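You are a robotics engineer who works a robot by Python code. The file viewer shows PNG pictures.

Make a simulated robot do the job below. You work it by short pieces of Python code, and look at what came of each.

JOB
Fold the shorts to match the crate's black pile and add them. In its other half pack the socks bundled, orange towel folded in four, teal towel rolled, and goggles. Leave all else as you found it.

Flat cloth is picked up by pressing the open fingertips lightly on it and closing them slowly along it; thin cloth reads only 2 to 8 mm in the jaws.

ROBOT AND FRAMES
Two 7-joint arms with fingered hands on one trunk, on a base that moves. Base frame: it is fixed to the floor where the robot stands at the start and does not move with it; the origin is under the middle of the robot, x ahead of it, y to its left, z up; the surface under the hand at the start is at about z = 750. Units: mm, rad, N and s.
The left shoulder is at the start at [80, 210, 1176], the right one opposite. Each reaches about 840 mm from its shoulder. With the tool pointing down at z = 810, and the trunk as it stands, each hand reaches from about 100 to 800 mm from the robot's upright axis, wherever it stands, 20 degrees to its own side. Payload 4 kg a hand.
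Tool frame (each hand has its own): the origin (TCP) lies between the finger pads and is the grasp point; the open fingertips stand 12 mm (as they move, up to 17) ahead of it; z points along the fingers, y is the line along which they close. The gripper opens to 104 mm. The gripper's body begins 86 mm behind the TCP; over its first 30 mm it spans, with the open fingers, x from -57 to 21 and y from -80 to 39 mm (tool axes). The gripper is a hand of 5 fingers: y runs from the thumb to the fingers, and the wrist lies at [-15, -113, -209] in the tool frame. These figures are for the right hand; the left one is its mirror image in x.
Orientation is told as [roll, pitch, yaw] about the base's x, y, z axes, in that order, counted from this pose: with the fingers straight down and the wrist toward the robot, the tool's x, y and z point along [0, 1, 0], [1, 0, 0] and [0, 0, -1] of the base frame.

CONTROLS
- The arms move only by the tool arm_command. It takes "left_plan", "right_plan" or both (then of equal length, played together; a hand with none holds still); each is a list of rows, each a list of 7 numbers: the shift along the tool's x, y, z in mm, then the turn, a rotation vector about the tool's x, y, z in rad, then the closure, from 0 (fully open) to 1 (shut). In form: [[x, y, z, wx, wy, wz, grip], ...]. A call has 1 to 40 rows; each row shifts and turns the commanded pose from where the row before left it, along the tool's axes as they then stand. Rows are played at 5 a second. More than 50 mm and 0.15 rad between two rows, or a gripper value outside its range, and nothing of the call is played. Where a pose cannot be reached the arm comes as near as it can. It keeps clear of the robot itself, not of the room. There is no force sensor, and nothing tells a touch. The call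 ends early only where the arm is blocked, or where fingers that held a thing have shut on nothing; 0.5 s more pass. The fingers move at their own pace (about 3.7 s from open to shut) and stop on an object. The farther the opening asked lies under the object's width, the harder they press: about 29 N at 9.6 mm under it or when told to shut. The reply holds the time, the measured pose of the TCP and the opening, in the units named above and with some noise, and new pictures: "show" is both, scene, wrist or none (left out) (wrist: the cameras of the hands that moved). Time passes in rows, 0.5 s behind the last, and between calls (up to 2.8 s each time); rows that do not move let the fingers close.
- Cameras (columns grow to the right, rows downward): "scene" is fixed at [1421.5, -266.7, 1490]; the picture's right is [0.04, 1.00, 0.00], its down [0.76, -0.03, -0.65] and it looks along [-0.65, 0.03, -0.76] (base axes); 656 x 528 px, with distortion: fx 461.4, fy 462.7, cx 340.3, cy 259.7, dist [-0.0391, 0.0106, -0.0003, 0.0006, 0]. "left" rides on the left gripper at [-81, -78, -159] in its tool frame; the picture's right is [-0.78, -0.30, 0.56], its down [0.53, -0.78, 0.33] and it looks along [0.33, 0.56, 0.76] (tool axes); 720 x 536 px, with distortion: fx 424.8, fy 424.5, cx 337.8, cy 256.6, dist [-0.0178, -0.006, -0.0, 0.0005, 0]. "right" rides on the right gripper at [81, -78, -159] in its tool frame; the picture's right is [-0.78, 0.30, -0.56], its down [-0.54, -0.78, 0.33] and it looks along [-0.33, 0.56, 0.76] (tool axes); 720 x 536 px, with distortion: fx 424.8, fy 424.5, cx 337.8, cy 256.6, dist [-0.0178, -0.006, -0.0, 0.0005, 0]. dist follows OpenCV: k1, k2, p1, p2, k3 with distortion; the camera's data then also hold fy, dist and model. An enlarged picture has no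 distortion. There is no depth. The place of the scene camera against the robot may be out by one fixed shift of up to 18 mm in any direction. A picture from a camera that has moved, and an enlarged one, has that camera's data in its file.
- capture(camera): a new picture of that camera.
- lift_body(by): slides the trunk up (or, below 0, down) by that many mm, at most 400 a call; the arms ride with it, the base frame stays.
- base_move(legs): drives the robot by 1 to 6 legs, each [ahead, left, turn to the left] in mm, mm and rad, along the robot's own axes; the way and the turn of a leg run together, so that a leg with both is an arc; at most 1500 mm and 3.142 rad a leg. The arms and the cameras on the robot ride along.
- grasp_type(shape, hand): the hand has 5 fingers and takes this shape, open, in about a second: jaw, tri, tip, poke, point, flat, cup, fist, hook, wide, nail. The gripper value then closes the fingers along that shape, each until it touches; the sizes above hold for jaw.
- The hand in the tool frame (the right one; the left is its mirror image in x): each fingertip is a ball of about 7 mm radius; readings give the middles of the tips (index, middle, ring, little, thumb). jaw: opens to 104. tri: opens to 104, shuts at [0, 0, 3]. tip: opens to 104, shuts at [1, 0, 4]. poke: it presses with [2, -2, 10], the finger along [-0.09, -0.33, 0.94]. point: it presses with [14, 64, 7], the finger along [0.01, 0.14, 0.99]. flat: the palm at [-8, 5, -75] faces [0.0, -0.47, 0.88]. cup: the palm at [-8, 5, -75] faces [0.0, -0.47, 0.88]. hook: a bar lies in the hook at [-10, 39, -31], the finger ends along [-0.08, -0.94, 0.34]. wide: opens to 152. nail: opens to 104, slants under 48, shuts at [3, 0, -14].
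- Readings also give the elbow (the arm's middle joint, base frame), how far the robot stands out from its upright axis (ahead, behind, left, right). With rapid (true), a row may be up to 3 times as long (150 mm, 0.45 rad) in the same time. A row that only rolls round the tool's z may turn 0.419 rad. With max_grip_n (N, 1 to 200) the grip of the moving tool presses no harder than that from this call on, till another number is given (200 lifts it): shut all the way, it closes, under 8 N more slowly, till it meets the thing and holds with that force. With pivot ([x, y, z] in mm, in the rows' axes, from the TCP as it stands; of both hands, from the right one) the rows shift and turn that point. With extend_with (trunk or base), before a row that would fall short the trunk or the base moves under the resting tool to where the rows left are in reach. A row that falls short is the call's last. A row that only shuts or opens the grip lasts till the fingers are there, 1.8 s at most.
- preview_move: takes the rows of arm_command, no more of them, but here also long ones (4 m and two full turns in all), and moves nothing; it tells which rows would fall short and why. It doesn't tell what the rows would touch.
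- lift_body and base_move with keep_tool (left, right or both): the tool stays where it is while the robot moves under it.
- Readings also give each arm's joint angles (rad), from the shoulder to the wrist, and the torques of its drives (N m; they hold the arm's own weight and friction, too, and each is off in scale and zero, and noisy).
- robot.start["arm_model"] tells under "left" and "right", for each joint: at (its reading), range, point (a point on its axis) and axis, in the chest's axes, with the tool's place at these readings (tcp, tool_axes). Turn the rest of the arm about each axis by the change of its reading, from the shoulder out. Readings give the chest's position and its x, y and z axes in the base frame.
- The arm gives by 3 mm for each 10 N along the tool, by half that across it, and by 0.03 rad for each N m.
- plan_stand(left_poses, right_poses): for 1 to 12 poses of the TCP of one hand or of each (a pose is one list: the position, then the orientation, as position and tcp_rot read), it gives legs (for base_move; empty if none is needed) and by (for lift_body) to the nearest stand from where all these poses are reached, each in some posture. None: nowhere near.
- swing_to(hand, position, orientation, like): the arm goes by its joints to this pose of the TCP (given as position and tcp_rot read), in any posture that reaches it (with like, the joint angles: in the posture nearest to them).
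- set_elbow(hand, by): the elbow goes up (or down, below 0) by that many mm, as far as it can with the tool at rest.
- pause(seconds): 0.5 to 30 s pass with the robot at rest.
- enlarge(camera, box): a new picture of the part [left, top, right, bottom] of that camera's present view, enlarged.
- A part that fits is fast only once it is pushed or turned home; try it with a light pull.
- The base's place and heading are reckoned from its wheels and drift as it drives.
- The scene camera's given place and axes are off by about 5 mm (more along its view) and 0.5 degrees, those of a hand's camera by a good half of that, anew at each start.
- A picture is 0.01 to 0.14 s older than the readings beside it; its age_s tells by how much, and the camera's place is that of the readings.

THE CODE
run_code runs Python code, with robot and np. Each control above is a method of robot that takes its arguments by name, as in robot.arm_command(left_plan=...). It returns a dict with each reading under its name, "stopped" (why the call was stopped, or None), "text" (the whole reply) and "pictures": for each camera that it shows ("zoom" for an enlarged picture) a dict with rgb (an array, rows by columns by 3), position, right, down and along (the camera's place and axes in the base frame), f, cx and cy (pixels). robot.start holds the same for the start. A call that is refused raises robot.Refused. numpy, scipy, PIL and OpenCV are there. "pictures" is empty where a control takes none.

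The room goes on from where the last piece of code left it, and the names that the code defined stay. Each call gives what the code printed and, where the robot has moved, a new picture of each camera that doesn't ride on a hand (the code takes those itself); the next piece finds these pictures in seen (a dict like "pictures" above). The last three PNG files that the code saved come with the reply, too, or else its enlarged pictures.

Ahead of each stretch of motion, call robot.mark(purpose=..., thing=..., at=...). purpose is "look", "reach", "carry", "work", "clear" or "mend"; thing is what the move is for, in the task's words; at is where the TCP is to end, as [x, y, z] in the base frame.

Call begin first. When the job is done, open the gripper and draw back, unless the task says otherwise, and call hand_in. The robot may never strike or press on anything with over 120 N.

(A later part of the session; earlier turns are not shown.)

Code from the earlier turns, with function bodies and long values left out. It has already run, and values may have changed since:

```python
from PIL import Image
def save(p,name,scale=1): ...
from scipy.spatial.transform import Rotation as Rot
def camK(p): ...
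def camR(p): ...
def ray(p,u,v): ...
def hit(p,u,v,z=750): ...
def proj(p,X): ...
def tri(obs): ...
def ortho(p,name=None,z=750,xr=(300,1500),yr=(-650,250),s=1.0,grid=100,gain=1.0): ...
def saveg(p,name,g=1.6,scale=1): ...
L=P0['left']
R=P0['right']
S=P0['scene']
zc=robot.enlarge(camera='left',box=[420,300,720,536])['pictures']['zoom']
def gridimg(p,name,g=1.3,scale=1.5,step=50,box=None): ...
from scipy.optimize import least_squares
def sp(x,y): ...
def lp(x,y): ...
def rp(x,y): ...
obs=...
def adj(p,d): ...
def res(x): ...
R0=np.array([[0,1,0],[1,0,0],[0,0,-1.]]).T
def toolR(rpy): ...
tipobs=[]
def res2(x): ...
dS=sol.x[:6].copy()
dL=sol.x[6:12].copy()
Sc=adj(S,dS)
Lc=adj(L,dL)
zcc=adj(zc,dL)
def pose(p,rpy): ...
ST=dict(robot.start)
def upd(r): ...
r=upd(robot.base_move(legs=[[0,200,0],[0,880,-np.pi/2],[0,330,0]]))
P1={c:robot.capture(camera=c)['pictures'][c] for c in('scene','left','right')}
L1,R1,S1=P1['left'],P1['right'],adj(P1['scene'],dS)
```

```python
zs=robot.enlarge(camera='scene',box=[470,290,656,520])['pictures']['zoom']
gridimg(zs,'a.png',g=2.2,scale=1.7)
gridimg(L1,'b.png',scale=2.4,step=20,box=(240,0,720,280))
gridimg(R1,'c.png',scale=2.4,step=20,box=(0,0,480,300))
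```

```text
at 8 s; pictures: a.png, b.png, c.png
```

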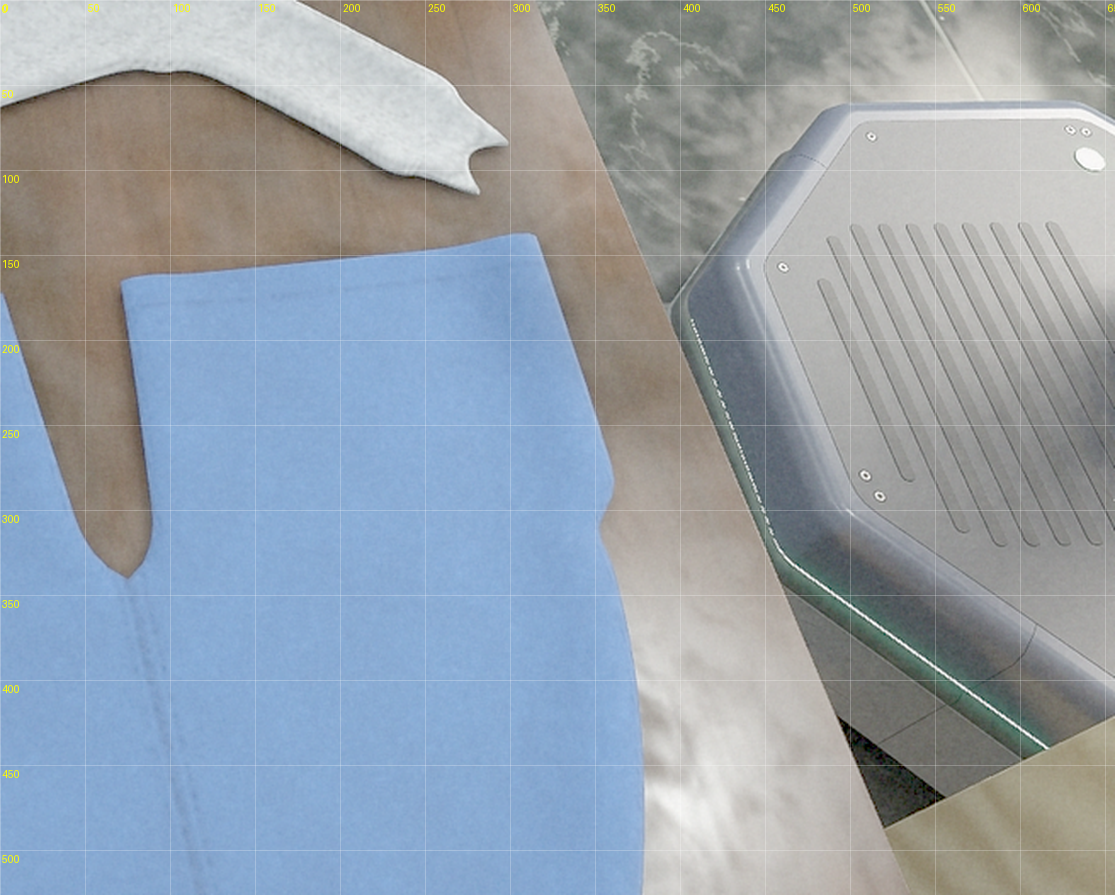

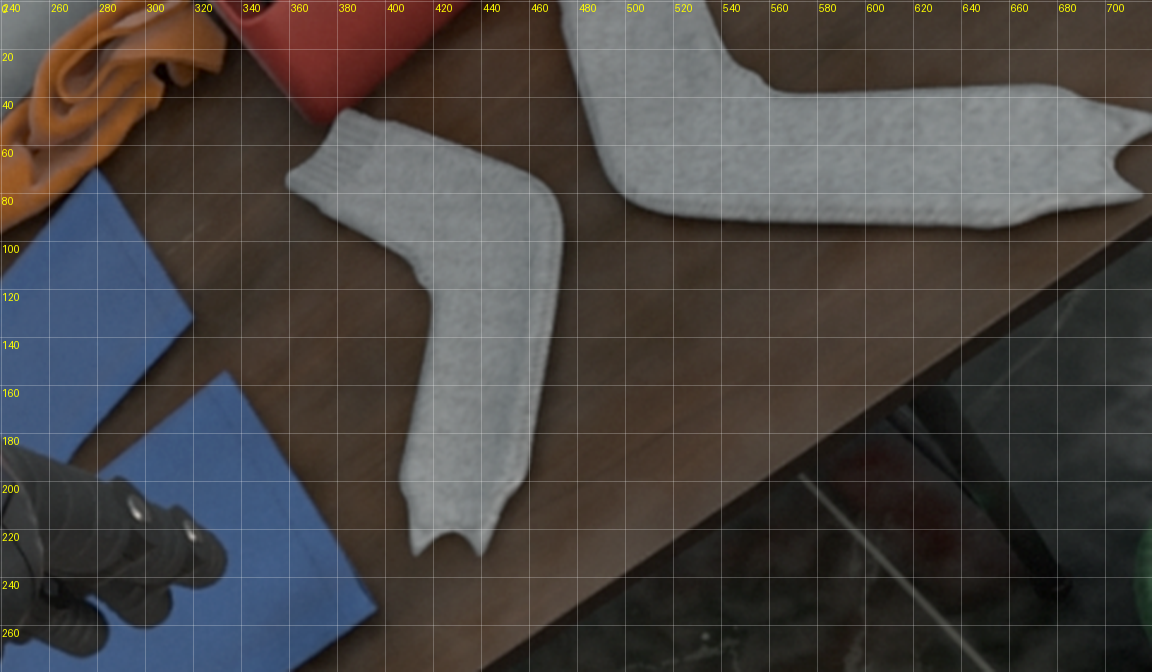

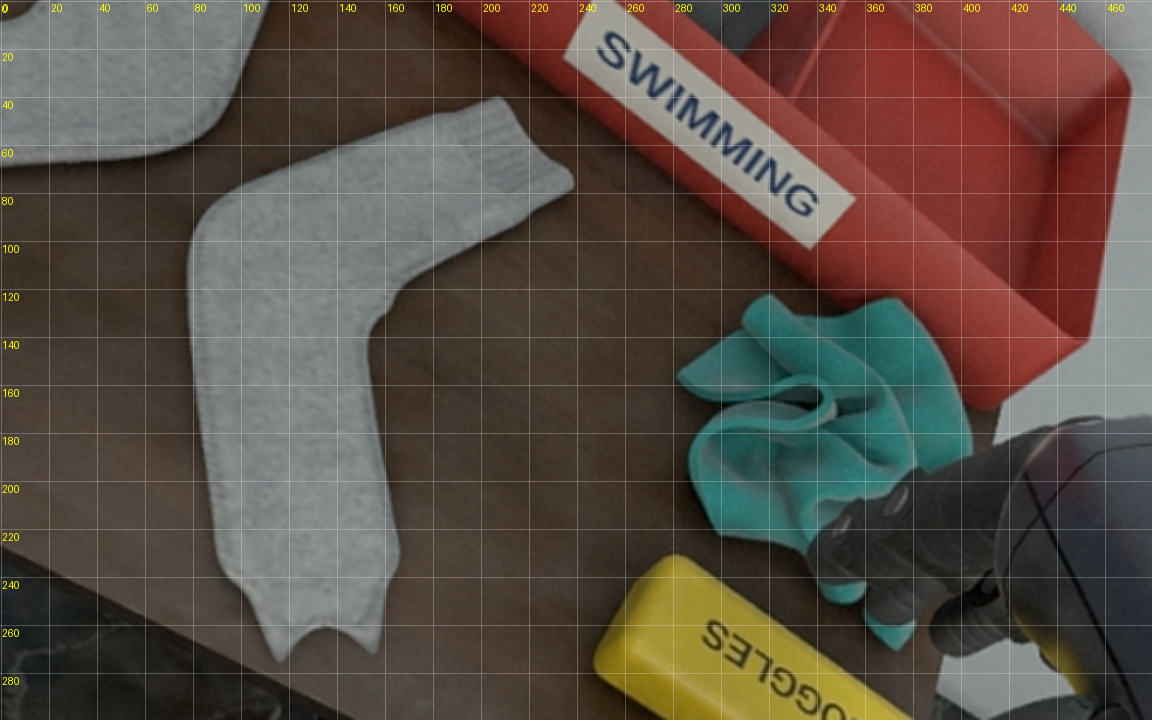

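```python
def l1(x,y): return (240+x/2.4-.5,y/2.4-.5)
def r1(x,y): return (x/2.4-.5,y/2.4-.5)
def zsp(x,y): return (x/1.7-.5,y/1.7-.5)
obs['At2'].update(L1=l1(1143,196),R1=r1(280,661)); obs['At1'].update(R1=r1(376,654))
obs['Bt1'].update(L1=l1(481,557),Z=zsp(509,145)); obs['Bt2'].update(L1=l1(416,557),Z=zsp(480,194))
obs['hLo'].update(L1=l1(377,608)); obs['hRi'].update(L1=l1(194,319)); obs['hRo'].update(L1=l1(97,168))
obs['hLi']=dict(L1=l1(226,371),Z=zsp(121,281)); obs['teal'].update(R1=r1(676,377))
obs['Bcn'].update(L1=l1(343,108)); obs['Bcf'].update(L1=l1(285,183)); obs['Acn'].update(R1=r1(575,187)); obs['Acf'].update(R1=r1(501,97))
obs['div'].update(R1=r1(790,100))
def adjc(p,d):  # correction in the camera's own axes
    Rc=camR(p).T; return adj(p,np.r_[Rc@d[:3],Rc@d[3:6]])
def T2(t,c=np.array([900,0,0.])):  # planar transform O->W as 4x4
    M=np.eye(4); M[:3,:3]=Rot.from_rotvec([0,0,t[2]]).as_matrix(); M[:3,3]=c-M[:3,:3]@c+[t[0],t[1],0]; return M
def xf(p,M):
    q=dict(p); q['position']=M[:3,:3]@np.array(p['position'])+M[:3,3]
    for k in('right','down','along'): q[k]=M[:3,:3]@np.array(p[k])
    return q
names=list(obs)
def mk(x):
    M=T2(x[18:21])
    return dict(S=adj(S,x[:6]),Z=adj(zs,x[:6]),L=adjc(L,x[6:12]),R=adjc(R,x[12:18]),L1=xf(adjc(L1,x[6:12]),M),R1=xf(adjc(R1,x[12:18]),M))
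x0=np.r_[dS,np.zeros(12),-30,-8,-0.04]
cs=mk(x0); X0=np.array([tri([(cs[c],*uv) for c,uv in obs[n].items()])[0] for n in names])
def res3(x):
    cs=mk(x); X=x[21:].reshape(-1,3); r=[]
    for i,n in enumerate(names):
        for c,uv in obs[n].items(): r+=list((proj(cs[c],X[i])[0]-uv)/(1.5 if c=='Z' else 0.8))
    r+=list(x[0:3]/11)+list(x[3:6]/0.007)+list(x[6:9]/2)+list(x[9:12]/0.004)+list(x[12:15]/2)+list(x[15:18]/0.004)
    for z,t,uv in tipobs: r+=list((proj(adj(z,x[:6]),t)[0]-uv)/5)
    return np.array(r)
sol=least_squares(res3,np.r_[x0,X0.ravel()],loss='soft_l1',x_scale=np.r_[[1,1,1,.001,.001,.001]*3,1,1,.001,np.ones(X0.size)])
print(sol.x[:18].reshape(3,6).round(4),sol.x[18:21],sol.cost)
PTS=dict(zip(names,sol.x[21:].reshape(-1,3)))
for n,X in PTS.items(): print(n,X.round(1))
dS=sol.x[:6].copy(); dC=dict(left=sol.x[6:12].copy(),right=sol.x[12:18].copy()); MWO=T2(sol.x[18:21]); cs=mk(sol.x)
rb=ST['robot x, y, heading']; print('robot W',MWO@[rb[0],rb[1],0,1],rb[2]+sol.x[20], 'chest',MWO@np.r_[ST['chest position'],1])
Z=cs['Z']
for z in (180,200,220,240):
    print(z,[hit(Z,*zsp(u,v),z)[:2].round() for u,v in[(688,305),(783,558),(1048,748),(840,104),(1080,101)]])
print('shelf foot',hit(cs['L1'],753/1.5,700/1.5,0).round(),hit(cs['L1'],800/1.5,800/1.5,0).round(),hit(cs['L'],592/1.5,315/1.5,0).round(),hit(cs['L'],400/1.5,450/1.5,0).round())
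print('shelf top',tri([(cs['L1'],448/1.5,754/1.5),(cs['L'],345/1.5,70/1.5)]))
zcc=adjc(zc,dC['left'])
for z in (260,280,300,320):
  for cam,uv in((zcc,[(195,120),(130,260),(200,425),(395,521),(560,440),(603,310)]),(cs['R1'],[(94,670),(140,578),(228,540),(322,630),(280,725),(185,768)])):
    pts=np.array([hit(cam,u/1.5,v/1.5,z)[:2] for u,v in uv])
    A=np.c_[2*pts,np.ones(len(pts))]; c=np.linalg.lstsq(A,(pts**2).sum(1),rcond=None)[0]
    print(z,c[:2].round(),np.sqrt(c[2]+c[:2]@c[:2]).round(),end=' | ')
  print()
```

```text
[[-3.50290e+00 -4.31970e+00 -1.08749e+01 -4.50000e-03 -6.10000e-03
   2.10000e-03]
 [ 1.53800e-01  5.50500e-01 -5.52720e+00  9.00000e-04  2.70000e-03
   3.50000e-03]
 [ 9.99200e-01 -2.91300e-01  1.08920e+00 -2.80000e-03 -1.00000e-03
  -2.20000e-03]] [-28.52835669  -7.12370394  -0.03990942] 19.430268317929617
Acn [ 730.4 -154.2  758. ]
Acf [ 783.  -174.5  758.4]
At1 [693.3 110.2 753.3]
At2 [720.  130.4 755.6]
Bcn [ 906.9 -207.7  756.9]
Bcf [ 960.7 -189.3  759.6]
Bt1 [981.5  96.3 753.7]
Bt2 [1006.8   75.1  751.9]
hLo [1032.9   89.9  758.3]
hRi [1049.3 -156.5  754.4]
hRo [1060.7 -348.4  758.6]
teal [642.1 -92.7 756.9]
div [ 666.  -217.   832.2]
hLi [1046.1 -102.1  754.7]
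robot W [901.1844712  734.48131078   0.           1.        ] -1.600909417987407 chest [8.94638125e+02 7.28437690e+02 1.17580000e+03 1.00000000e+00]
180 [array([793., 485.]), array([995., 478.]), array([1129.,  605.]), array([610., 690.]), array([617., 901.])]
200 [array([803., 473.]), array([1001.,  466.]), array([1133.,  592.]), array([622., 675.]), array([629., 883.])]
220 [array([812., 461.]), array([1008.,  454.]), array([1138.,  578.]), array([635., 660.]), array([641., 865.])]
240 [array([822., 450.]), array([1014.,  443.]), array([1142.,  565.]), array([647., 645.]), array([654., 847.])]
shelf foot [1234.  278.    0.] [1241.  420.   -0.] [1249.  296.    0.] [1246.  896.    0.]
shelf top (array([1238.70066736,  273.25647646,  769.01246743]), [np.float64(0.4711828518347244), np.float64(0.4711828518347564)])
260 [552. 193.] 128.0 | 260 [551. 197.] 127.0 | 
280 [548. 190.] 125.0 | 280 [554. 199.] 124.0 | 
300 [545. 186.] 123.0 | 300 [558. 200.] 121.0 | 
320 [541. 183.] 120.0 | 320 [561. 202.] 118.0 |
at 8 s; pictures: none, as the robot has not moved
```

```python
AM=robot.start['arm_model']
def fk(h,q):
    m=AM[h]; R=np.eye(3); t=np.zeros(3); pts=[];axs=[]
    for i in range(7):
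        p=np.array(m['point'][i]);a=np.array(m['axis'][i]);a=a/np.linalg.norm(a)
        pts.append(R@p+t);axs.append(R@a)
        Ri=Rot.from_rotvec(a*(q[i]-m['at'][i])).as_matrix()
        t=t+R@(p-Ri@p);R=R@Ri
    return R@np.array(m['tcp'])+t, R@np.array(m['tool_axes']).T, np.array(pts),np.array(axs)
def ik(h,q,p,Rm,it=60):
    q=np.array(q,float); lo,hi=np.array(AM[h]['range']).T
    for _ in range(it):
        P,Rc,pts,axs=fk(h,q)
        e=np.r_[p-P,200*Rot.from_matrix(Rm@Rc.T).as_rotvec()]
        if np.linalg.norm(e)<0.3: break
        J=np.vstack([np.cross(axs,P-pts).T,200*axs.T])
        W=np.ones(7)
        for k in range(2):
            Jw=J*W; dq=W*(Jw.T@np.linalg.solve(Jw@Jw.T+100*np.eye(6),e))
            W=np.where(((q+dq<lo+.03)&(dq<0))|((q+dq>hi-.03)&(dq>0)),0,W)
        dq*=min(1,0.2/max(1e-9,abs(dq).max())); q=np.clip(q+dq,lo+.03,hi-.03)
    return q,np.linalg.norm(e),pts
D=np.pi/180
def HR(yaw,out=0,side=0):
    # yaw (deg): direction thumb->fingers; out: fingers swing toward that direction; side: fingers swing to the left of it
    return Rot.from_euler('z',yaw*D).as_matrix()@Rot.from_euler('x',side*D).as_matrix()@Rot.from_euler('y',-out*D).as_matrix()@R0
def simreach(h,stand,poses,q=None,verbose=True):
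    x,y,hd,zc=stand; Rb=Rot.from_euler('z',hd*D).as_matrix(); o=np.array([x,y,zc])
    q=np.array(ST[h+'_joint angles']) if q is None else q
    out=[]
    for p,Rm in poses:
        P0_,R0_,_,_=fk(h,q); pt=Rb.T@(np.array(p)-o); Rt=Rb.T@Rm; rv=Rot.from_matrix(Rt@R0_.T).as_rotvec()
        for s in np.linspace(0,1,9)[1:]:
            q,e,pts=ik(h,q,P0_+(pt-P0_)*s,Rot.from_rotvec(rv*s).as_matrix()@R0_)
        out.append(e)
        if verbose: print(h,np.round(p),'err %.1f'%e,'elbow',(Rb@pts[3]+o).round(),'q',q.round(2))
    return q,out
for hd,zc in((-72,1176),(-72,1110),(-78,1110)):
    print(hd,zc)
    simreach('right',(920,410,hd,zc),[((1065,55,766),HR(-90)),((1075,-130,930),HR(-85)),((1090,-305,775),HR(-75,5)),((1090,-370,780),HR(-75,25))])
    simreach('left',(920,410,hd,zc),[((1355,-10,766),HR(-90)),((1360,-110,850),HR(-85)),((1365,-200,775),HR(-80,5)),((1365,-270,780),HR(-80,25))])
pv=robot.preview_move(right_plan=[[0,0,100,0,0,0,0.5]]); print(pv)
```

```text
-72 1176
right [1065   55  766] err 0.2 elbow [760. 163. 897.] q [ 0.01  0.39 -1.2   1.64 -0.28 -1.73  1.44]
right [1075 -130  930] err 0.0 elbow [796.  42. 990.] q [ 0.03  0.94 -0.86  1.45  0.16 -1.74  1.  ]
right [1090 -305  775] err 0.2 elbow [ 834.   31. 1021.] q [-0.1   1.07 -0.84  0.41  0.27 -0.74  0.71]
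right [1090 -370  780] err 0.2 elbow [ 855.   33. 1032.] q [-0.18  1.1  -1.02  0.11 -0.27 -0.31  1.39]
left [1355  -10  766] err 0.0 elbow [1091.  213.  948.] q [-0.49  0.72  1.36  1.44 -0.11 -1.36 -1.21]
left [1360 -110  850] err 0.0 elbow [1109.  154. 1010.] q [-0.38  1.01  1.17  1.22 -0.39 -1.3  -0.94]
left [1365 -200  775] err 0.0 elbow [1151.  147. 1017.] q [-0.22  1.04  1.16  0.66 -0.43 -0.79 -0.78]
left [1365 -270  780] err 0.1 elbow [1175.  149. 1016.] q [-0.12  1.03  1.19  0.4   0.13 -0.4  -1.32]
-72 1110
right [1065   55  766] err 0.1 elbow [780. 131. 847.] q [-0.06  0.53 -1.15  1.77 -0.18 -1.93  1.41]
right [1075 -130  930] err 0.0 elbow [813.  22. 958.] q [-0.01  1.08 -0.78  1.45  0.22 -1.87  0.96]
right [1090 -305  775] err 0.1 elbow [821.  22. 962.] q [-0.04  1.1  -0.8   0.62  0.27 -0.94  0.66]
right [1090 -370  780] err 0.0 elbow [818.  25. 955.] q [-0.03  1.07 -0.88  0.49 -0.11 -0.55  1.02]
left [1355  -10  766] err 0.0 elbow [1090.  188.  906.] q [-0.48  0.84  1.31  1.56 -0.22 -1.52 -1.18]
left [1360 -110  850] err 0.0 elbow [1110.  137.  972.] q [-0.38  1.12  1.11  1.28 -0.48 -1.43 -0.91]
left [1365 -200  775] err 0.0 elbow [1137.  137.  968.] q [-0.27  1.1   1.13  0.83 -0.47 -0.96 -0.75]
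left [1365 -270  780] err 0.0 elbow [1146.  142.  959.] q [-0.24  1.07  1.16  0.66 -0.05 -0.58 -1.07]
-78 1110
right [1065   55  766] err 0.1 elbow [776. 136. 857.] q [-0.18  0.59 -1.12  1.7  -0.12 -1.89  1.42]
right [1075 -130  930] err 0.0 elbow [806.  35. 971.] q [-0.13  1.13 -0.8   1.34  0.25 -1.81  0.96]
right [1090 -305  775] err 0.2 elbow [836.  37. 988.] q [-0.23  1.2  -0.79  0.38  0.33 -0.83  0.62]
right [1090 -370  780] err 0.1 elbow [843.  40. 989.] q [-0.26  1.19 -0.94  0.18 -0.03 -0.4   1.06]
left [1355  -10  766] err 0.0 elbow [1086.  169.  902.] q [-0.38  0.82  1.35  1.63 -0.2  -1.57 -1.23]
left [1360 -110  850] err 0.0 elbow [1103.  118.  966.] q [-0.29  1.1   1.14  1.38 -0.46 -1.49 -0.96]
left [1365 -200  775] err 0.0 elbow [1122.  119.  959.] q [-0.22  1.07  1.17  0.96 -0.43 -1.02 -0.81]
left [1365 -270  780] err 0.0 elbow [1128.  126.  948.] q [-0.19  1.02  1.2   0.81 -0.01 -0.66 -1.11]
{'stopped': None, 'text': 'every row is in reach\nright fingertips at the last pose, as now bent (base frame): [[654.0, 129.0, 884.0], [637.0, 128.0, 883.0], [620.0, 127.0, 887.0], [605.0, 129.0, 906.0], [647.0, 246.0, 885.0]]', 'every row is in reach': '', 'right fingertips at the last pose, as now bent (base frame)': [[654.0, 129.0, 884.0], [637.0, 128.0, 883.0], [620.0, 127.0, 887.0], [605.0, 129.0, 906.0], [647.0, 246.0, 885.0]], 'pictures': {}}
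at 8 s; pictures: scene
```

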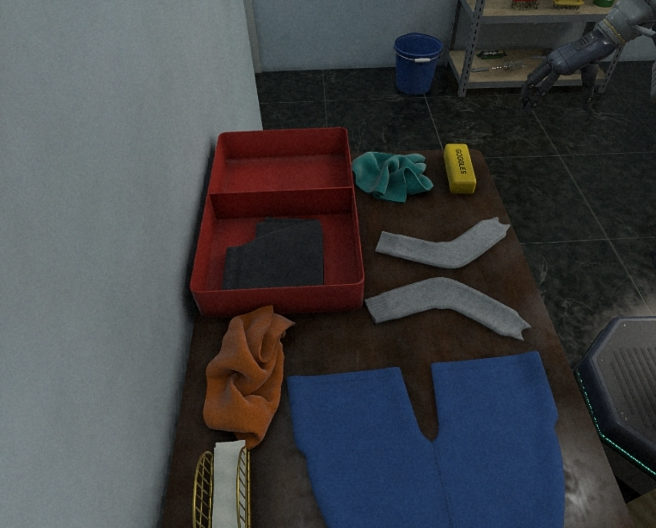

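```python
def robW():
    c=np.array(ST['chest position']); rb=ST['robot x, y, heading']; ax=np.array(ST['chest axes'])
    p=MWO@np.r_[c,1]; a=MWO[:3,:3]@ax[0]
    return p[0],p[1],np.arctan2(a[1],a[0])/D,p[2]
def leg_to(x,y,hd,frm=None):
    x0,y0,h0,_=frm or robW(); th=(hd-h0)*D
    d=Rot.from_euler('z',-h0*D).as_matrix()[:2,:2]@np.array([x-x0,y-y0])
    V=np.eye(2) if abs(th)<1e-6 else np.array([[np.sin(th),-(1-np.cos(th))],[1-np.cos(th),np.sin(th)]])/th
    v=np.linalg.solve(V,d); return [float(v[0]),float(v[1]),float(th)]
def cam(c,p=None):
    if p is None: p=robot.capture(camera=c)['pictures'][c]
    return adj(p,dS) if c=='scene' else xf(adjc(p,dC[c]),MWO)
def zoom(c,box): return cam(c,robot.enlarge(camera=c,box=list(map(int,box)))['pictures']['zoom'])
print(robW()); lg=leg_to(916,412,-69); print(lg)
r=upd(robot.base_move(legs=[lg])); print(r['text']); print(robW())
P2={c:cam(c) for c in('scene','left','right')}
gridimg(P2['left'],'b.png',g=1.5);gridimg(P2['right'],'c.png',g=1.5)
a=np.array(ortho(P2['left'],z=755,xr=(600,1600),yr=(-600,300),s=.8,gain=1.4));b=np.array(ortho(P2['right'],z=755,xr=(600,1600),yr=(-600,300),s=.8,gain=1.4))
Image.fromarray(np.hstack([a,b])).save('a.png')
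```

```text
(np.float64(894.6381251378681), np.float64(728.4376899119646), np.float64(-91.86266018405915), np.float64(1175.8))
[317.68955937804014, -31.74683119553166, 0.399028695976445]
clock: 10.8
left_position: [1238.8, 34.7, 989.0]
left_tcp_rot: [-0.002, 0.004, -1.175]
left_grip_width: 103.7
left_shape: jaw
left_fingertips: [[-6.3, 57.7, 2.3], [10.8, 58.8, 4.0], [28.0, 60.3, 0.3], [43.6, 57.3, -18.5], [0.2, -59.5, 1.7]]
left_joint angles: [-1.037, 1.033, 1.061, 2.023, -0.803, -1.691, -0.559]
left_joint torques: [-0.08, 8.82, -3.03, 2.38, 0.33, 0.72, 0.0]
left_elbow: [989.0, 234.0, 1014.0]
right_position: [906.4, -187.5, 986.6]
right_tcp_rot: [0.004, 0.002, -1.176]
right_grip_width: 103.7
right_shape: jaw
right_fingertips: [[6.4, 57.5, 3.0], [-10.4, 58.7, 4.8], [-28.0, 58.9, -0.1], [-42.7, 57.5, -19.6], [-0.4, -59.3, 2.1]]
right_joint angles: [0.693, 0.925, -0.726, 1.721, 0.562, -1.71, 0.305]
right_joint torques: [0.48, 10.64, 4.11, 5.01, -0.16, 1.24, 0.02]
right_elbow: [686.0, 49.0, 983.0]
trunk travel left (down, up): [-551.0, 289.0]
robot x, y, heading: [931.7, 418.9, -1.177]
stands out: [630.0, 270.0, 300.0, 440.0]
chest position: [930.0, 416.3, 1175.8]
chest axes: [[0.3834, -0.9236, -0.0024], [0.9236, 0.3834, 0.001], [0.0, -0.0026, 1.0]]
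(np.float64(918.0576356790309), np.float64(407.6478419958992), np.float64(-69.74258177865364), np.float64(1175.8))
at 11 s; pictures: scene, b.png, c.png, a.png
```

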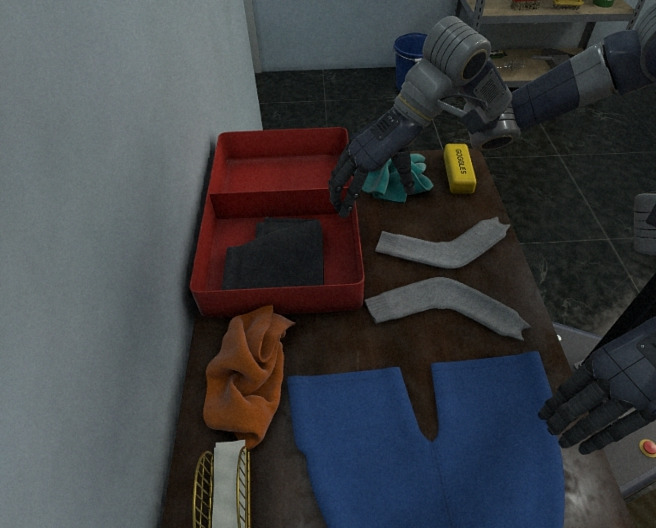

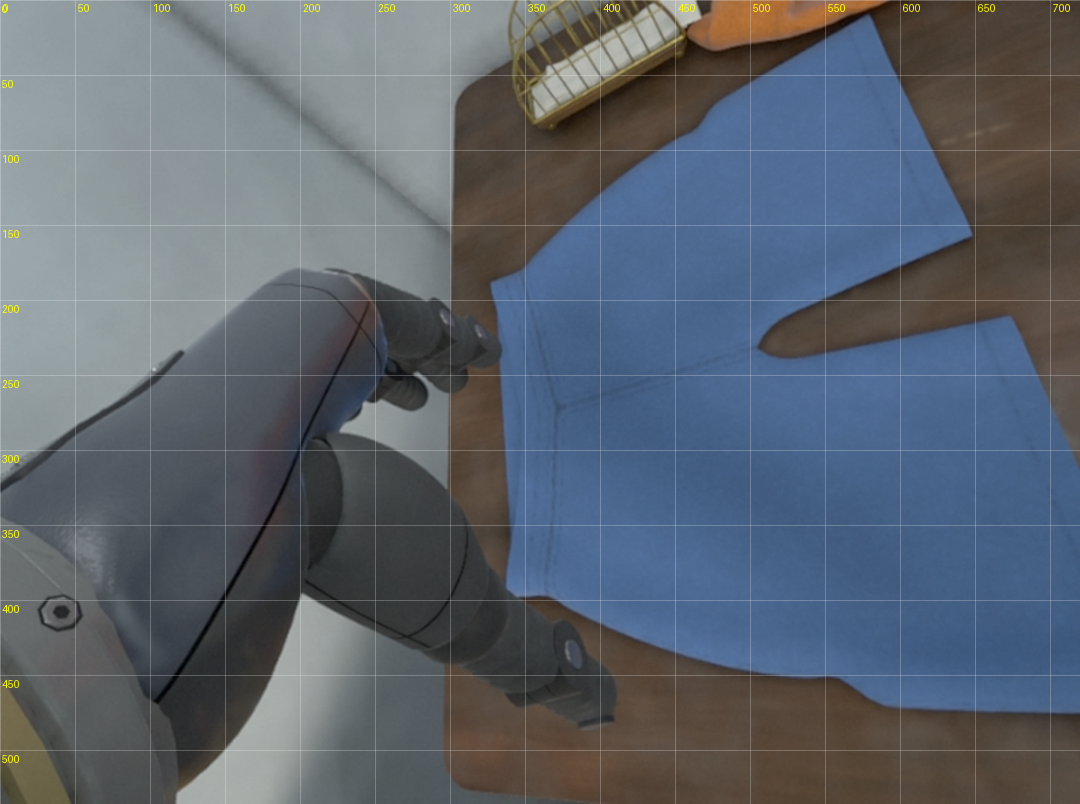

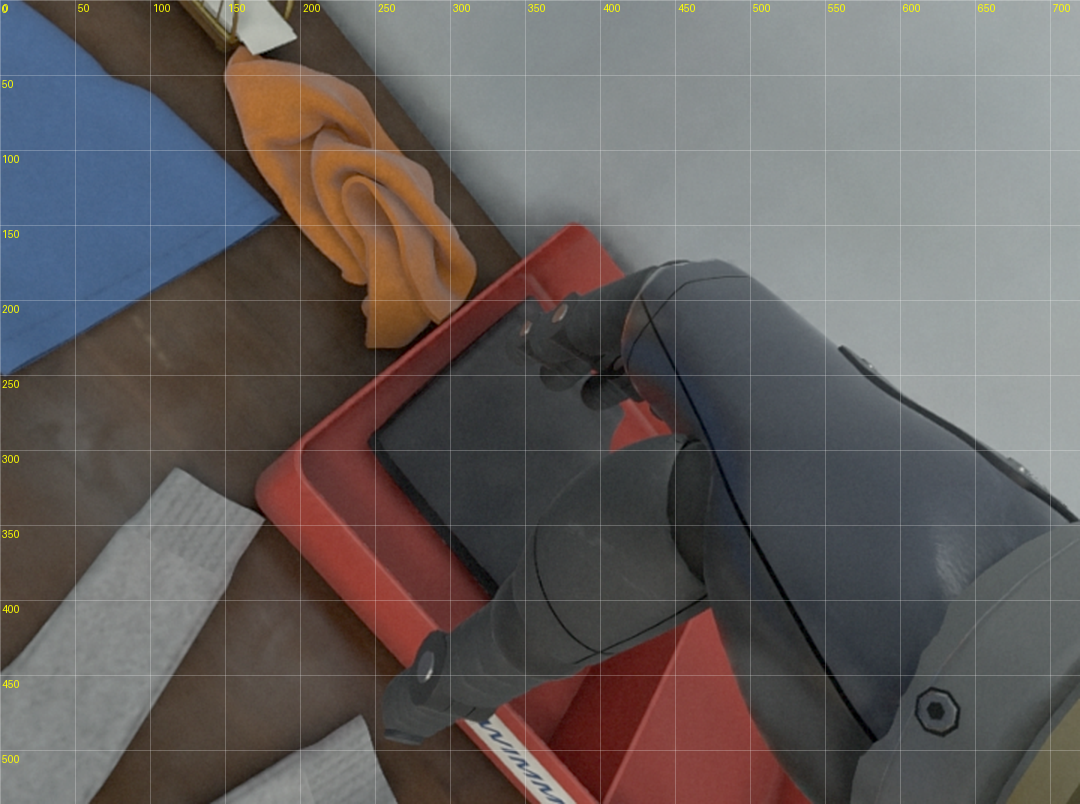

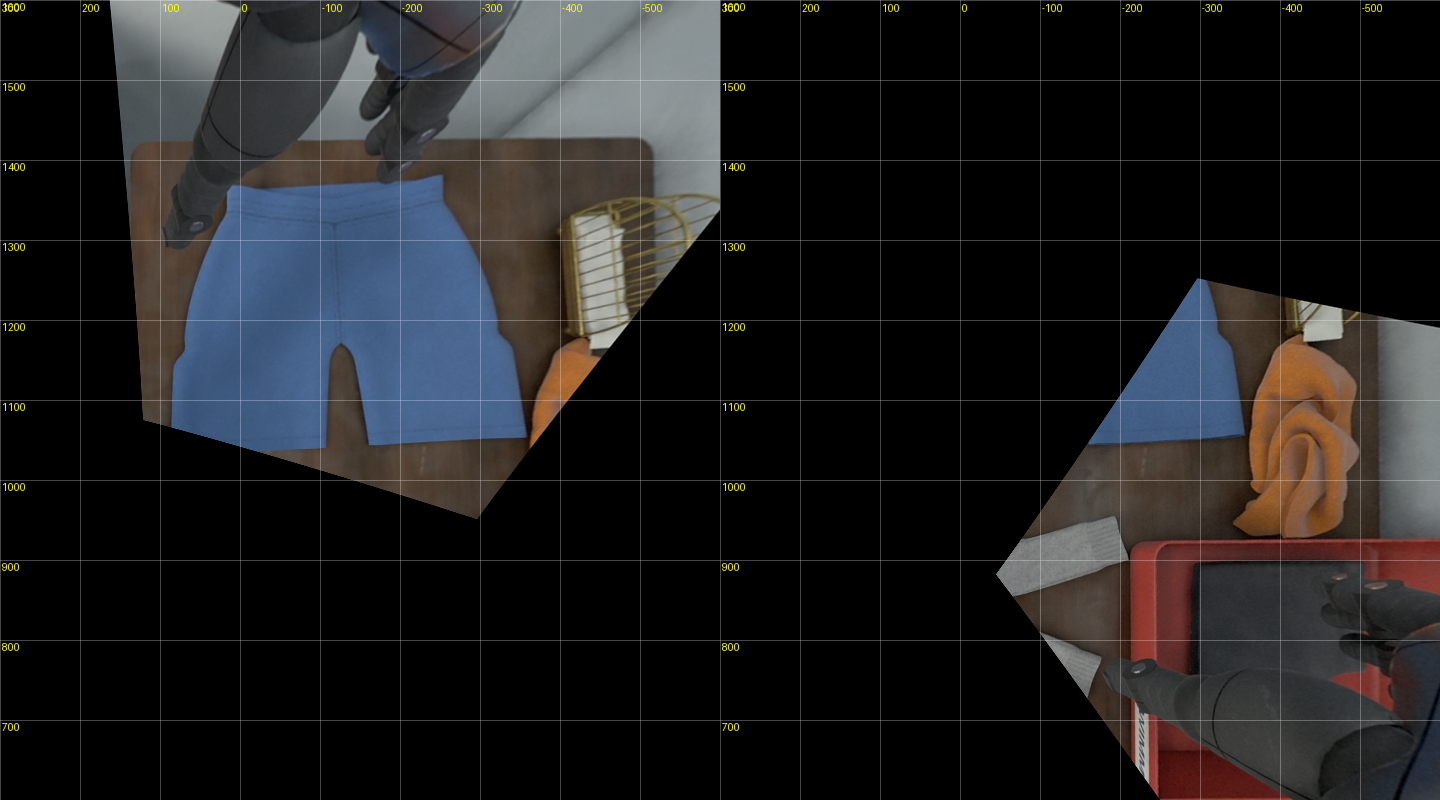

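```python
def h15(x,y): return (x/1.5-.5+1/3,y/1.5-.5+1/3)
L2=robot.capture(camera='left')['pictures']['left'];R2=robot.capture(camera='right')['pictures']['right']
obs['hRo'].update(L2=h15(868,15),R2=h15(281,215));obs['hRi'].update(L2=h15(972,236));obs['hLi'].update(L2=h15(1011,316))
obs['Bcf'].update(R2=h15(176,467));obs['Bcn'].update(R2=h15(265,519));obs['Acf'].update(R2=h15(362,715))
obs['crotch']=dict(Z=zsp(128,578),L2=h15(758,347))
names=list(obs)
def mk(x):
    M=T2(x[18:21]);M2=T2(x[21:24])
    return dict(S=adj(S,x[:6]),Z=adj(zs,x[:6]),L=adjc(L,x[6:12]),R=adjc(R,x[12:18]),L1=xf(adjc(L1,x[6:12]),M),R1=xf(adjc(R1,x[12:18]),M),L2=xf(adjc(L2,x[6:12]),M2),R2=xf(adjc(R2,x[12:18]),M2))
x0=np.r_[sol.x[:21],sol.x[18:21]]
cs=mk(x0); X0=np.array([tri([(cs[c],*uv) for c,uv in obs[n].items()])[0] for n in names])
def res4(x):
    cs=mk(x); X=x[24:].reshape(-1,3); r=[]
    for i,n in enumerate(names):
        for c,uv in obs[n].items(): r+=list((proj(cs[c],X[i])[0]-uv)/(1.5 if c=='Z' else 0.8))
    r+=list(x[0:3]/11)+list(x[3:6]/0.007)+list(x[6:9]/1.7)+list(x[9:12]/0.004)+list(x[12:15]/1.7)+list(x[15:18]/0.004)
    for z,t,uv in tipobs: r+=list((proj(adj(z,x[:6]),t)[0]-uv)/5)
    return np.array(r)
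sol4=least_squares(res4,np.r_[x0,X0.ravel()],loss='soft_l1',x_scale=np.r_[[1,1,1,.001,.001,.001]*3,1,1,.001,1,1,.001,np.ones(X0.size)])
print(sol4.x[:18].reshape(3,6).round(4),sol4.x[18:24],sol4.cost)
PTS=dict(zip(names,sol4.x[24:].reshape(-1,3)))
for n,X in PTS.items(): print(n,X.round(1))
dS=sol4.x[:6].copy(); dC=dict(left=sol4.x[6:12].copy(),right=sol4.x[12:18].copy()); MWO=T2(sol4.x[21:24]); cs=mk(sol4.x)
print(robW())
for n,uv in dict(wFar=(491,283),wNear=(506,590),bandNear=(548,596),bandMid=(560,406),wMid=(510,430),notch=(838,677)).items(): print(n,hit(cs['L2'],*h15(*uv),757).round())
ortho(cs['L2'],'a.png',z=756,xr=(1000,1450),yr=(-400,150),s=2,gain=1.4,grid=50)
```

```text
[[-4.10240e+00 -5.32690e+00 -1.19227e+01 -3.80000e-03 -5.60000e-03
   1.20000e-03]
 [ 3.84000e-02  6.95900e-01 -5.48570e+00  1.10000e-03  3.30000e-03
   4.50000e-03]
 [ 9.01600e-01 -5.27300e-01  7.76800e-01 -3.50000e-03 -7.00000e-04
  -3.60000e-03]] [-28.76711507  -7.58440479  -0.03933693 -24.7570175   -4.92969989
  -0.03210282] 21.832635869195364
Acn [ 730.1 -154.4  757.8]
Acf [ 783.3 -174.7  757.7]
At1 [692.9 110.  753.4]
At2 [719.7 130.2 755.5]
Bcn [ 906.1 -207.3  756.8]
Bcf [ 960.1 -189.   759.5]
Bt1 [981.2  96.  753.5]
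Bt2 [1006.4   74.8  751.7]
hLo [1032.5   89.5  758.1]
hRi [1049.  -156.6  754.2]
hRo [1060.7 -348.9  758.5]
teal [641.7 -92.8 756.7]
div [ 665.9 -217.   832. ]
hLi [1045.3 -102.3  754.5]
crotch [1176.2 -121.9  752. ]
(np.float64(918.5896335489897), np.float64(410.1928818201071), np.float64(-69.29529666705108), np.float64(1175.8))
wFar [1385. -244.  757.]
wNear [1371.   18.  757.]
bandNear [1337.   24.  757.]
bandMid [1321. -112.  757.]
wMid [1366. -102.  757.]
notch [1165.   75.  757.]
at 11 s; pictures: a.png
```

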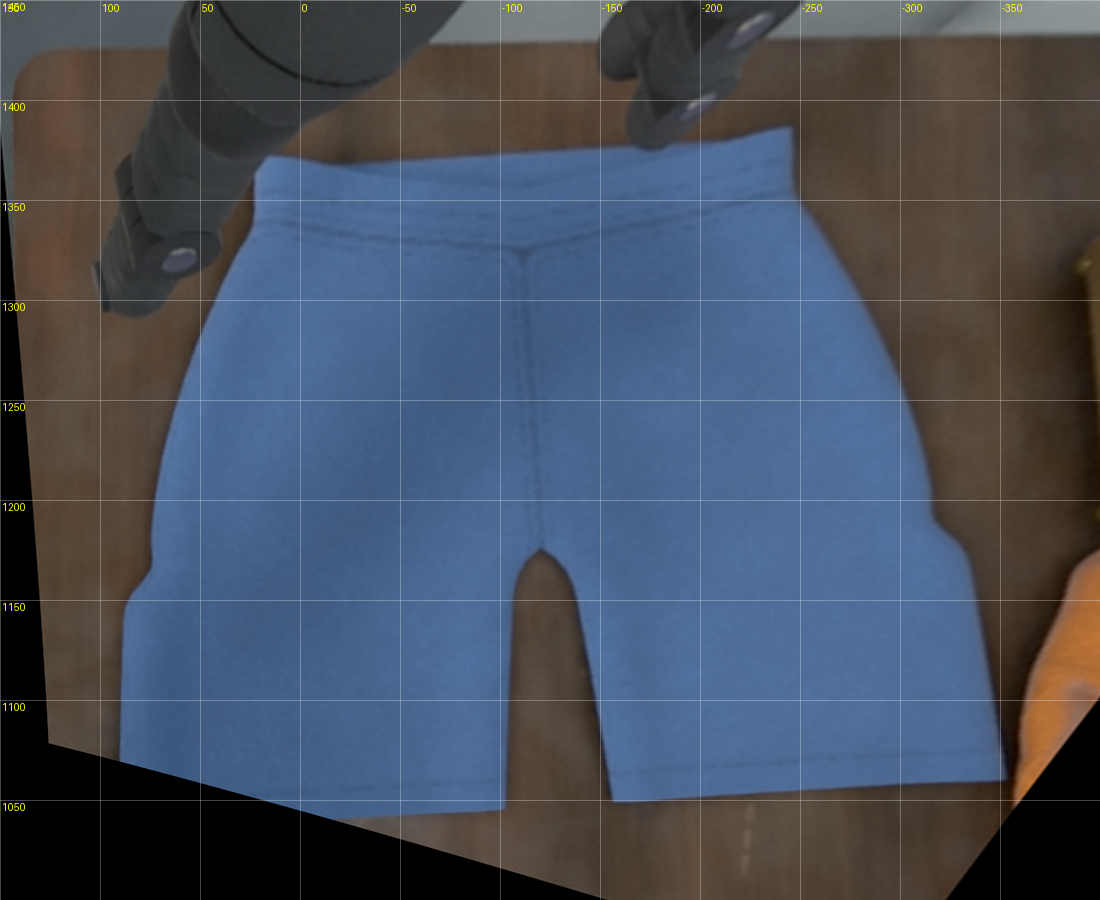

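```python
from scipy.interpolate import PchipInterpolator
CMD={};GR={'left':0.,'right':0.}
def measO(h): return np.array(ST[h+'_position'],float),toolR(ST[h+'_tcp_rot'])
def toW(p,Rm): return MWO[:3,:3]@p+MWO[:3,3],MWO[:3,:3]@Rm
def toO(p,Rm): return MWO[:3,:3].T@(np.array(p,float)-MWO[:3,3]),MWO[:3,:3].T@Rm
def sync(*hs):
    for h in hs or('left','right'): CMD[h]=measO(h)
def cur(h): return toW(*CMD[h])
def tips(h):
    p,Rm=toW(*measO(h)); return p+np.array(ST[h+'_fingertips'])@Rm.T
def build(h,keys,n):
    p0,Rs=cur(h); ts=[0];ps=[p0];Rl=[Rs];gs=[GR[h]]
    for t,p,Rm,g in keys:
        ts.append(t);ps.append(ps[-1] if p is None else np.array(p,float));Rl.append(Rl[-1] if Rm is None else Rm);gs.append(gs[-1] if g is None else g)
    if ts[-1]<n: ts.append(n);ps.append(ps[-1]);Rl.append(Rl[-1]);gs.append(gs[-1])
    T=np.arange(1,n+1); Pp=PchipInterpolator(ts,np.array(ps))(T); G=np.interp(T,ts,gs)
    rows=[];pp,Rp=p0,Rs;path=[]
    for t,p,g in zip(T,Pp,G):
        i=min(np.searchsorted(ts,t,side='left'),len(ts)-1); s=(t-ts[i-1])/(ts[i]-ts[i-1])
        Rn=Rl[i-1]@Rot.from_rotvec(s*Rot.from_matrix(Rl[i-1].T@Rl[i]).as_rotvec()).as_matrix()
        rows.append([*map(float,Rp.T@(p-pp)),*map(float,Rot.from_matrix(Rp.T@Rn).as_rotvec()),float(np.clip(g,0,1))]);pp,Rp=p,Rn;path.append((p,Rn))
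    return rows,path
def status(hs=('left','right')):
    for h in hs:
        p,Rm=toW(*measO(h)); c,Rc=cur(h)
        print(h,'at',p.round(1),'off',(p-c).round(1),'rot off',(Rot.from_matrix(Rm@Rc.T).as_rotvec()/D).round(1),'open',ST[h+'_grip_width'],'elbow',(MWO@np.r_[ST[h+'_elbow'],1])[:3].round(),'q',np.round(ST[h+'_joint angles'],2),'tq',ST[h+'_joint torques'])
        print('   tips',ST[h+'_fingertips'],'low z',(tips(h)[:,2]-7).round(1))
    print('t',ST['clock'],'chest z',ST['chest position'][2])
KNOWN=set(robot.start)|{'text','pictures'}
def go(left=None,right=None,dry=False,quiet=False,**kw):
    ks={h:k for h,k in(('left',left),('right',right)) if k}; n=max(k[-1][0] for k in ks.values())
    B={h:build(h,k,n) for h,k in ks.items()}
    for h,(rows,_) in B.items():
        a=np.array(rows); ms,mr=np.linalg.norm(a[:,:3],axis=1).max(),np.linalg.norm(a[:,3:6],axis=1).max()
        if dry: print(h,'max step %.1f rot %.3f'%(ms,mr))
        elif not kw.get('rapid'): assert ms<=50 and mr<=0.15,(h,ms,mr)
    if dry:
        print(robot.preview_move(**{h+'_plan':b[0] for h,b in B.items()})['text'])
        for h,(rows,path) in B.items():
            x,y,hd,zc=robW(); Rb=Rot.from_euler('z',hd*D).as_matrix(); o=np.array([x,y,zc]); q=np.array(ST[h+'_joint angles']);E=[];es=[]
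            for p,Rm in path:
                q,e,pts=ik(h,q,Rb.T@(p-o),Rb.T@Rm);E.append(Rb@pts[3]+o);es.append(e)
            E=np.array(E);print(h,'model: max err %.1f'%max(es),'lowest elbow',E[E[:,2].argmin()].round(),'last elbow',E[-1].round(),'q',q.round(2))
        return
    r=upd(robot.arm_command(**{h+'_plan':b[0] for h,b in B.items()},**kw))
    extra={k:v for k,v in r.items() if k not in KNOWN}
    for h,(rows,path) in B.items():
        CMD[h]=toO(*path[-1]);GR[h]=rows[-1][6]
    if r['stopped'] or extra: print('!!',r['stopped'],extra)
    if not quiet: status(list(B))
    return r
def mark(purpose,thing,at): robot.mark(purpose=purpose,thing=thing,at=[float(v) for v in toO(at,np.eye(3))[0]])
sync()
al=3.8*D
def UV(u,v,z): return np.array([1176+u*np.cos(al)-v*np.sin(al),-121.5+u*np.sin(al)+v*np.cos(al),z])
kl=[(5,UV(165,105,880),HR(-80),.4),(9,UV(176,102,792),HR(-86),.6),(11,None,None,None)]
kr=[(5,UV(-125,130,900),HR(-82),.4),(9,UV(-95,187,792),HR(-86),.6),(11,None,None,None)]
go(kl,kr,dry=True)
```

```text
left max step 41.1 rot 0.038
right max step 69.4 rot 0.045
right hand would fall short: row 9 (row 9: the arm would meet the other arm; short by 9.0 mm and 0.017 rad; the last pose is in reach with the trunk moved by 100.0 mm; with extend_with the robot looks for a place from which the rows are in reach)
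left fingertips at the last pose, as now bent (base frame): [[1370.0, -45.0, 790.0], [1387.0, -45.0, 789.0], [1404.0, -44.0, 793.0], [1419.0, -39.0, 812.0], [1364.0, 72.0, 790.0]]
right fingertips at the last pose, as now bent (base frame): [[1104.0, 14.0, 789.0], [1087.0, 11.0, 788.0], [1070.0, 9.0, 792.0], [1055.0, 10.0, 811.0], [1086.0, 130.0, 790.0]]
left model: max err 0.2 lowest elbow [1075.  217.  958.] last elbow [1075.  217.  958.] q [-0.6   0.77  1.37  1.51 -0.19 -1.36 -1.11]
right model: max err 0.1 lowest elbow [764. 142. 902.] last elbow [764. 142. 902.] q [ 0.1   0.43 -1.28  1.74 -0.23 -1.79  1.41]
at 11 s; pictures: scene
```

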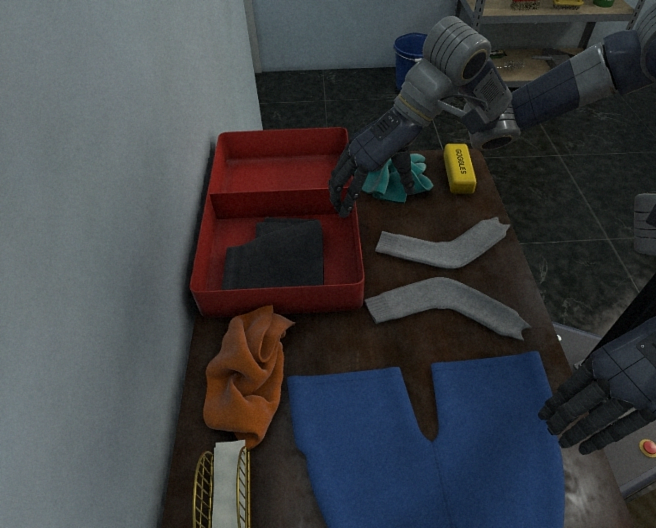

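```python
gridimg(L,'a.png',g=1.4,scale=4,step=20,box=(0,0,280,280))
def swivel(h,p,Rm,stand=None,n=24,q0=None):
    x,y,hd,zc=stand or robW(); Rb=Rot.from_euler('z',hd*D).as_matrix(); o=np.array([x,y,zc]); rng=np.random.default_rng(0); lo,hi=np.array(AM[h]['range']).T; out=[]
    base=np.array([0.5,0.9,-0.7,1.6,0.4,-1.5,0.3])*(np.array([1,1,1,1,1,1,1]))
    for k in range(n*4):
        q,e,pts=ik(h,np.clip(base+rng.normal(size=7)*[.8,.4,1,.3,.8,.3,.8],lo,hi),Rb.T@(np.array(p)-o),Rb.T@Rm,120)
        if e<1 and q[5]<0.5 and abs(q[4])<1.9: out.append((q,Rb@pts[3]+o))
    out.sort(key=lambda t:t[0][2]); last=-9
    for q,E in out:
        if q[2]-last>0.15: print(q.round(2),E.round()); last=q[2]
    return out
o=swivel('left',UV(176,102,792),HR(-86))
```

```text
[ 0.87  1.58 -2.25  1.51  0.99 -0.33  0.87] [1431.  326. 1190.]
[ 0.97  1.43 -2.07  1.51  1.02 -0.49  0.64] [1437.  358. 1142.]
[ 1.03  1.28 -1.91  1.51  0.99 -0.62  0.47] [1432.  380. 1097.]
[ 1.08  1.11 -1.75  1.51  0.93 -0.76  0.32] [1414.  397. 1047.]
[ 1.1   0.97 -1.6   1.51  0.85 -0.88  0.19] [1391.  404. 1006.]
[ 1.09  0.83 -1.44  1.51  0.78 -0.98  0.07] [1363.  405.  971.]
[ 1.05  0.7  -1.27  1.51  0.7  -1.07 -0.04] [1333.  401.  943.]
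[ 0.99  0.61 -1.12  1.51  0.63 -1.13 -0.13] [1307.  394.  924.]
[ 0.9   0.53 -0.96  1.51  0.57 -1.18 -0.21] [1284.  385.  912.]
[ 0.8   0.47 -0.78  1.51  0.51 -1.22 -0.28] [1262.  375.  902.]
[ 0.68  0.43 -0.61  1.51  0.46 -1.25 -0.34] [1244.  367.  896.]
[ 0.56  0.4  -0.44  1.51  0.42 -1.28 -0.4 ] [1229.  358.  893.]
[ 0.43  0.38 -0.26  1.51  0.38 -1.3  -0.45] [1214.  350.  891.]
[ 0.3   0.37 -0.09  1.51  0.34 -1.31 -0.49] [1201.  341.  890.]
[ 0.17  0.38  0.09  1.51  0.3  -1.33 -0.54] [1188.  332.  890.]
[ 0.05  0.38  0.25  1.51  0.26 -1.34 -0.59] [1176.  324.  891.]
[-0.14  0.41  0.5   1.51  0.19 -1.36 -0.66] [1157.  309.  894.]
[-0.27  0.45  0.69  1.51  0.14 -1.37 -0.73] [1142.  296.  899.]
[-0.45  0.55  1.    1.51  0.02 -1.38 -0.87] [1113.  267.  915.]
[-0.56  0.67  1.23  1.51 -0.1  -1.37 -1.  ] [1090.  238.  937.]
[-0.6   0.78  1.38  1.51 -0.19 -1.36 -1.12] [1075.  215.  960.]
[-0.61  1.1   1.73  1.51 -0.46 -1.25 -1.44] [1059.  156. 1044.]
[-0.4   1.56  2.23  1.51 -0.8  -0.95 -1.89] [1115.  114. 1186.]
at 11 s; pictures: a.png
```

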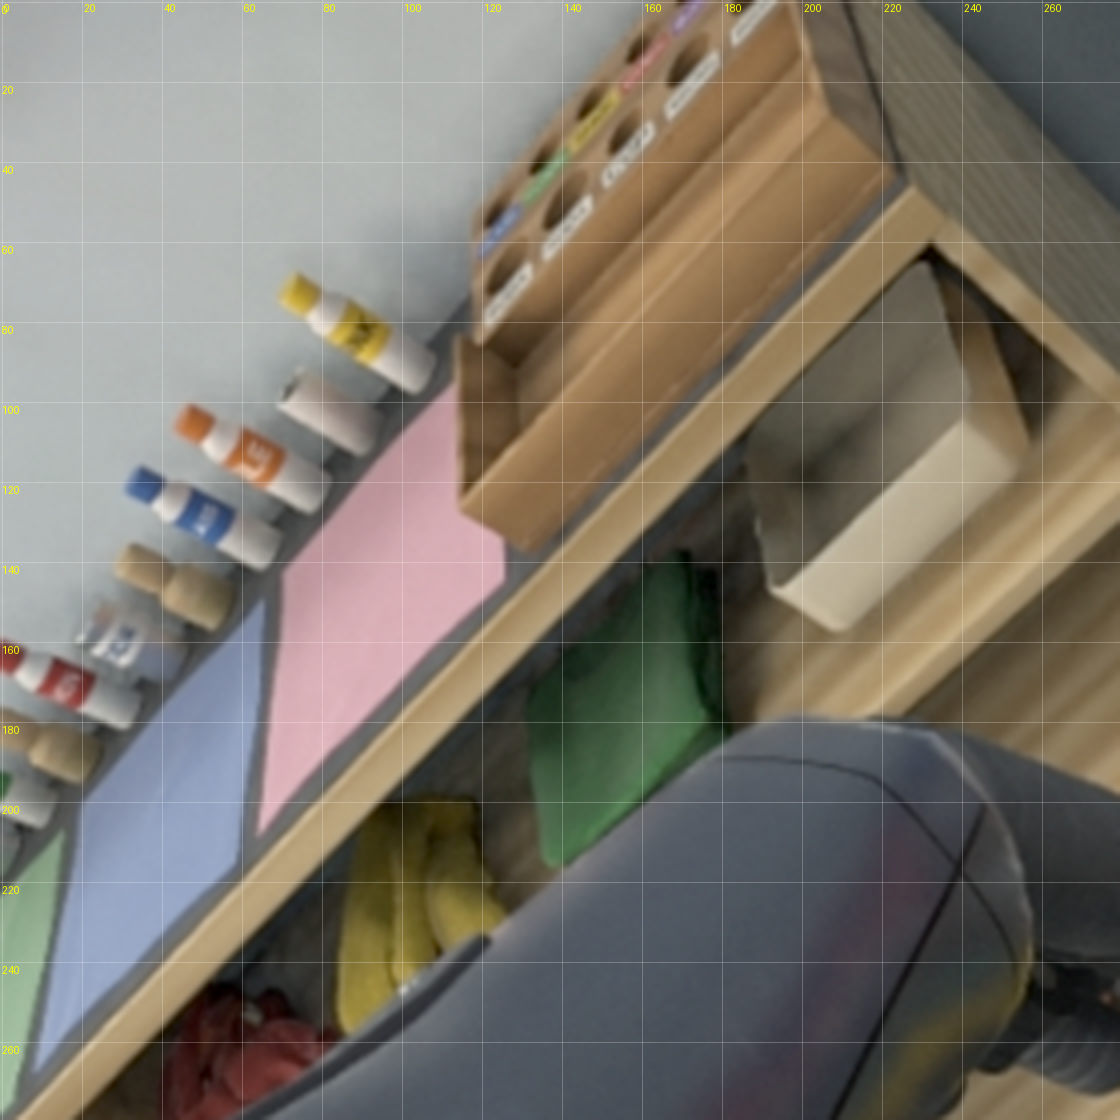

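```python
def rpyO(Rm): return [float(v) for v in Rot.from_matrix(toO([0,0,0],Rm)[1]@R0.T).as_euler('xyz')]
def swing(h,p,Rm,like=None):
    kw={} if like is None else dict(like=[float(v) for v in like])
    r=upd(robot.swing_to(hand=h,position=[float(v) for v in toO(p,Rm)[0]],orientation=rpyO(Rm),**kw))
    CMD[h]=toO(p,Rm); print(r['stopped'],{k:v for k,v in r.items() if k not in KNOWN}); status([h]); return r
mark('reach','shorts',UV(176,102,766))
swing('left',UV(172,103,890),HR(-84),like=[1.05,1.1,-1.5,1.7,0.9,-1.1,0.3])
kl=[(6,UV(175,102,850),HR(-85),.3),(11,UV(176,102,792),HR(-86),.6),(13,None,None,None)]
kr=[(6,UV(-150,90,925),HR(-80),.3),(11,UV(-95,187,792),HR(-86),.6),(13,None,None,None)]
go(kl,kr,dry=True)
```

```text
None {}
left at [1340.8   -7.2  890.3] off [0.  0.2 0.3] rot off [ 0.  -0.2 -0.1] open 103.7 elbow [1410.  396. 1039.] q [ 1.07  1.1  -1.43  1.68  0.93 -1.13  0.3 ] tq [0.58, 9.79, 4.87, 3.57, -0.28, 0.84, 0.0]
   tips [[-6.3, 57.7, 2.3], [10.8, 58.8, 4.0], [28.0, 60.3, 0.3], [43.6, 57.3, -18.5], [0.2, -59.5, 1.7]] low z [881.  879.3 883.1 901.9 881.6]
t 15.9 chest z 1176.2
left max step 15.1 rot 0.003
right max step 45.3 rot 0.031
every row is in reach
left fingertips at the last pose, as now bent (base frame): [[1369.0, -46.0, 789.0], [1386.0, -46.0, 788.0], [1403.0, -45.0, 792.0], [1418.0, -40.0, 811.0], [1364.0, 71.0, 790.0]]
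right fingertips at the last pose, as now bent (base frame): [[1104.0, 14.0, 789.0], [1087.0, 11.0, 788.0], [1070.0, 9.0, 792.0], [1055.0, 10.0, 811.0], [1086.0, 130.0, 790.0]]
left model: max err 0.2 lowest elbow [1387.  405.  998.] last elbow [1387.  405.  998.] q [ 1.1   0.94 -1.57  1.51  0.83 -0.9   0.17]
right model: max err 0.0 lowest elbow [764. 144. 902.] last elbow [764. 144. 902.] q [ 0.1   0.43 -1.28  1.75 -0.24 -1.79  1.4 ]
at 16 s; pictures: scene
```

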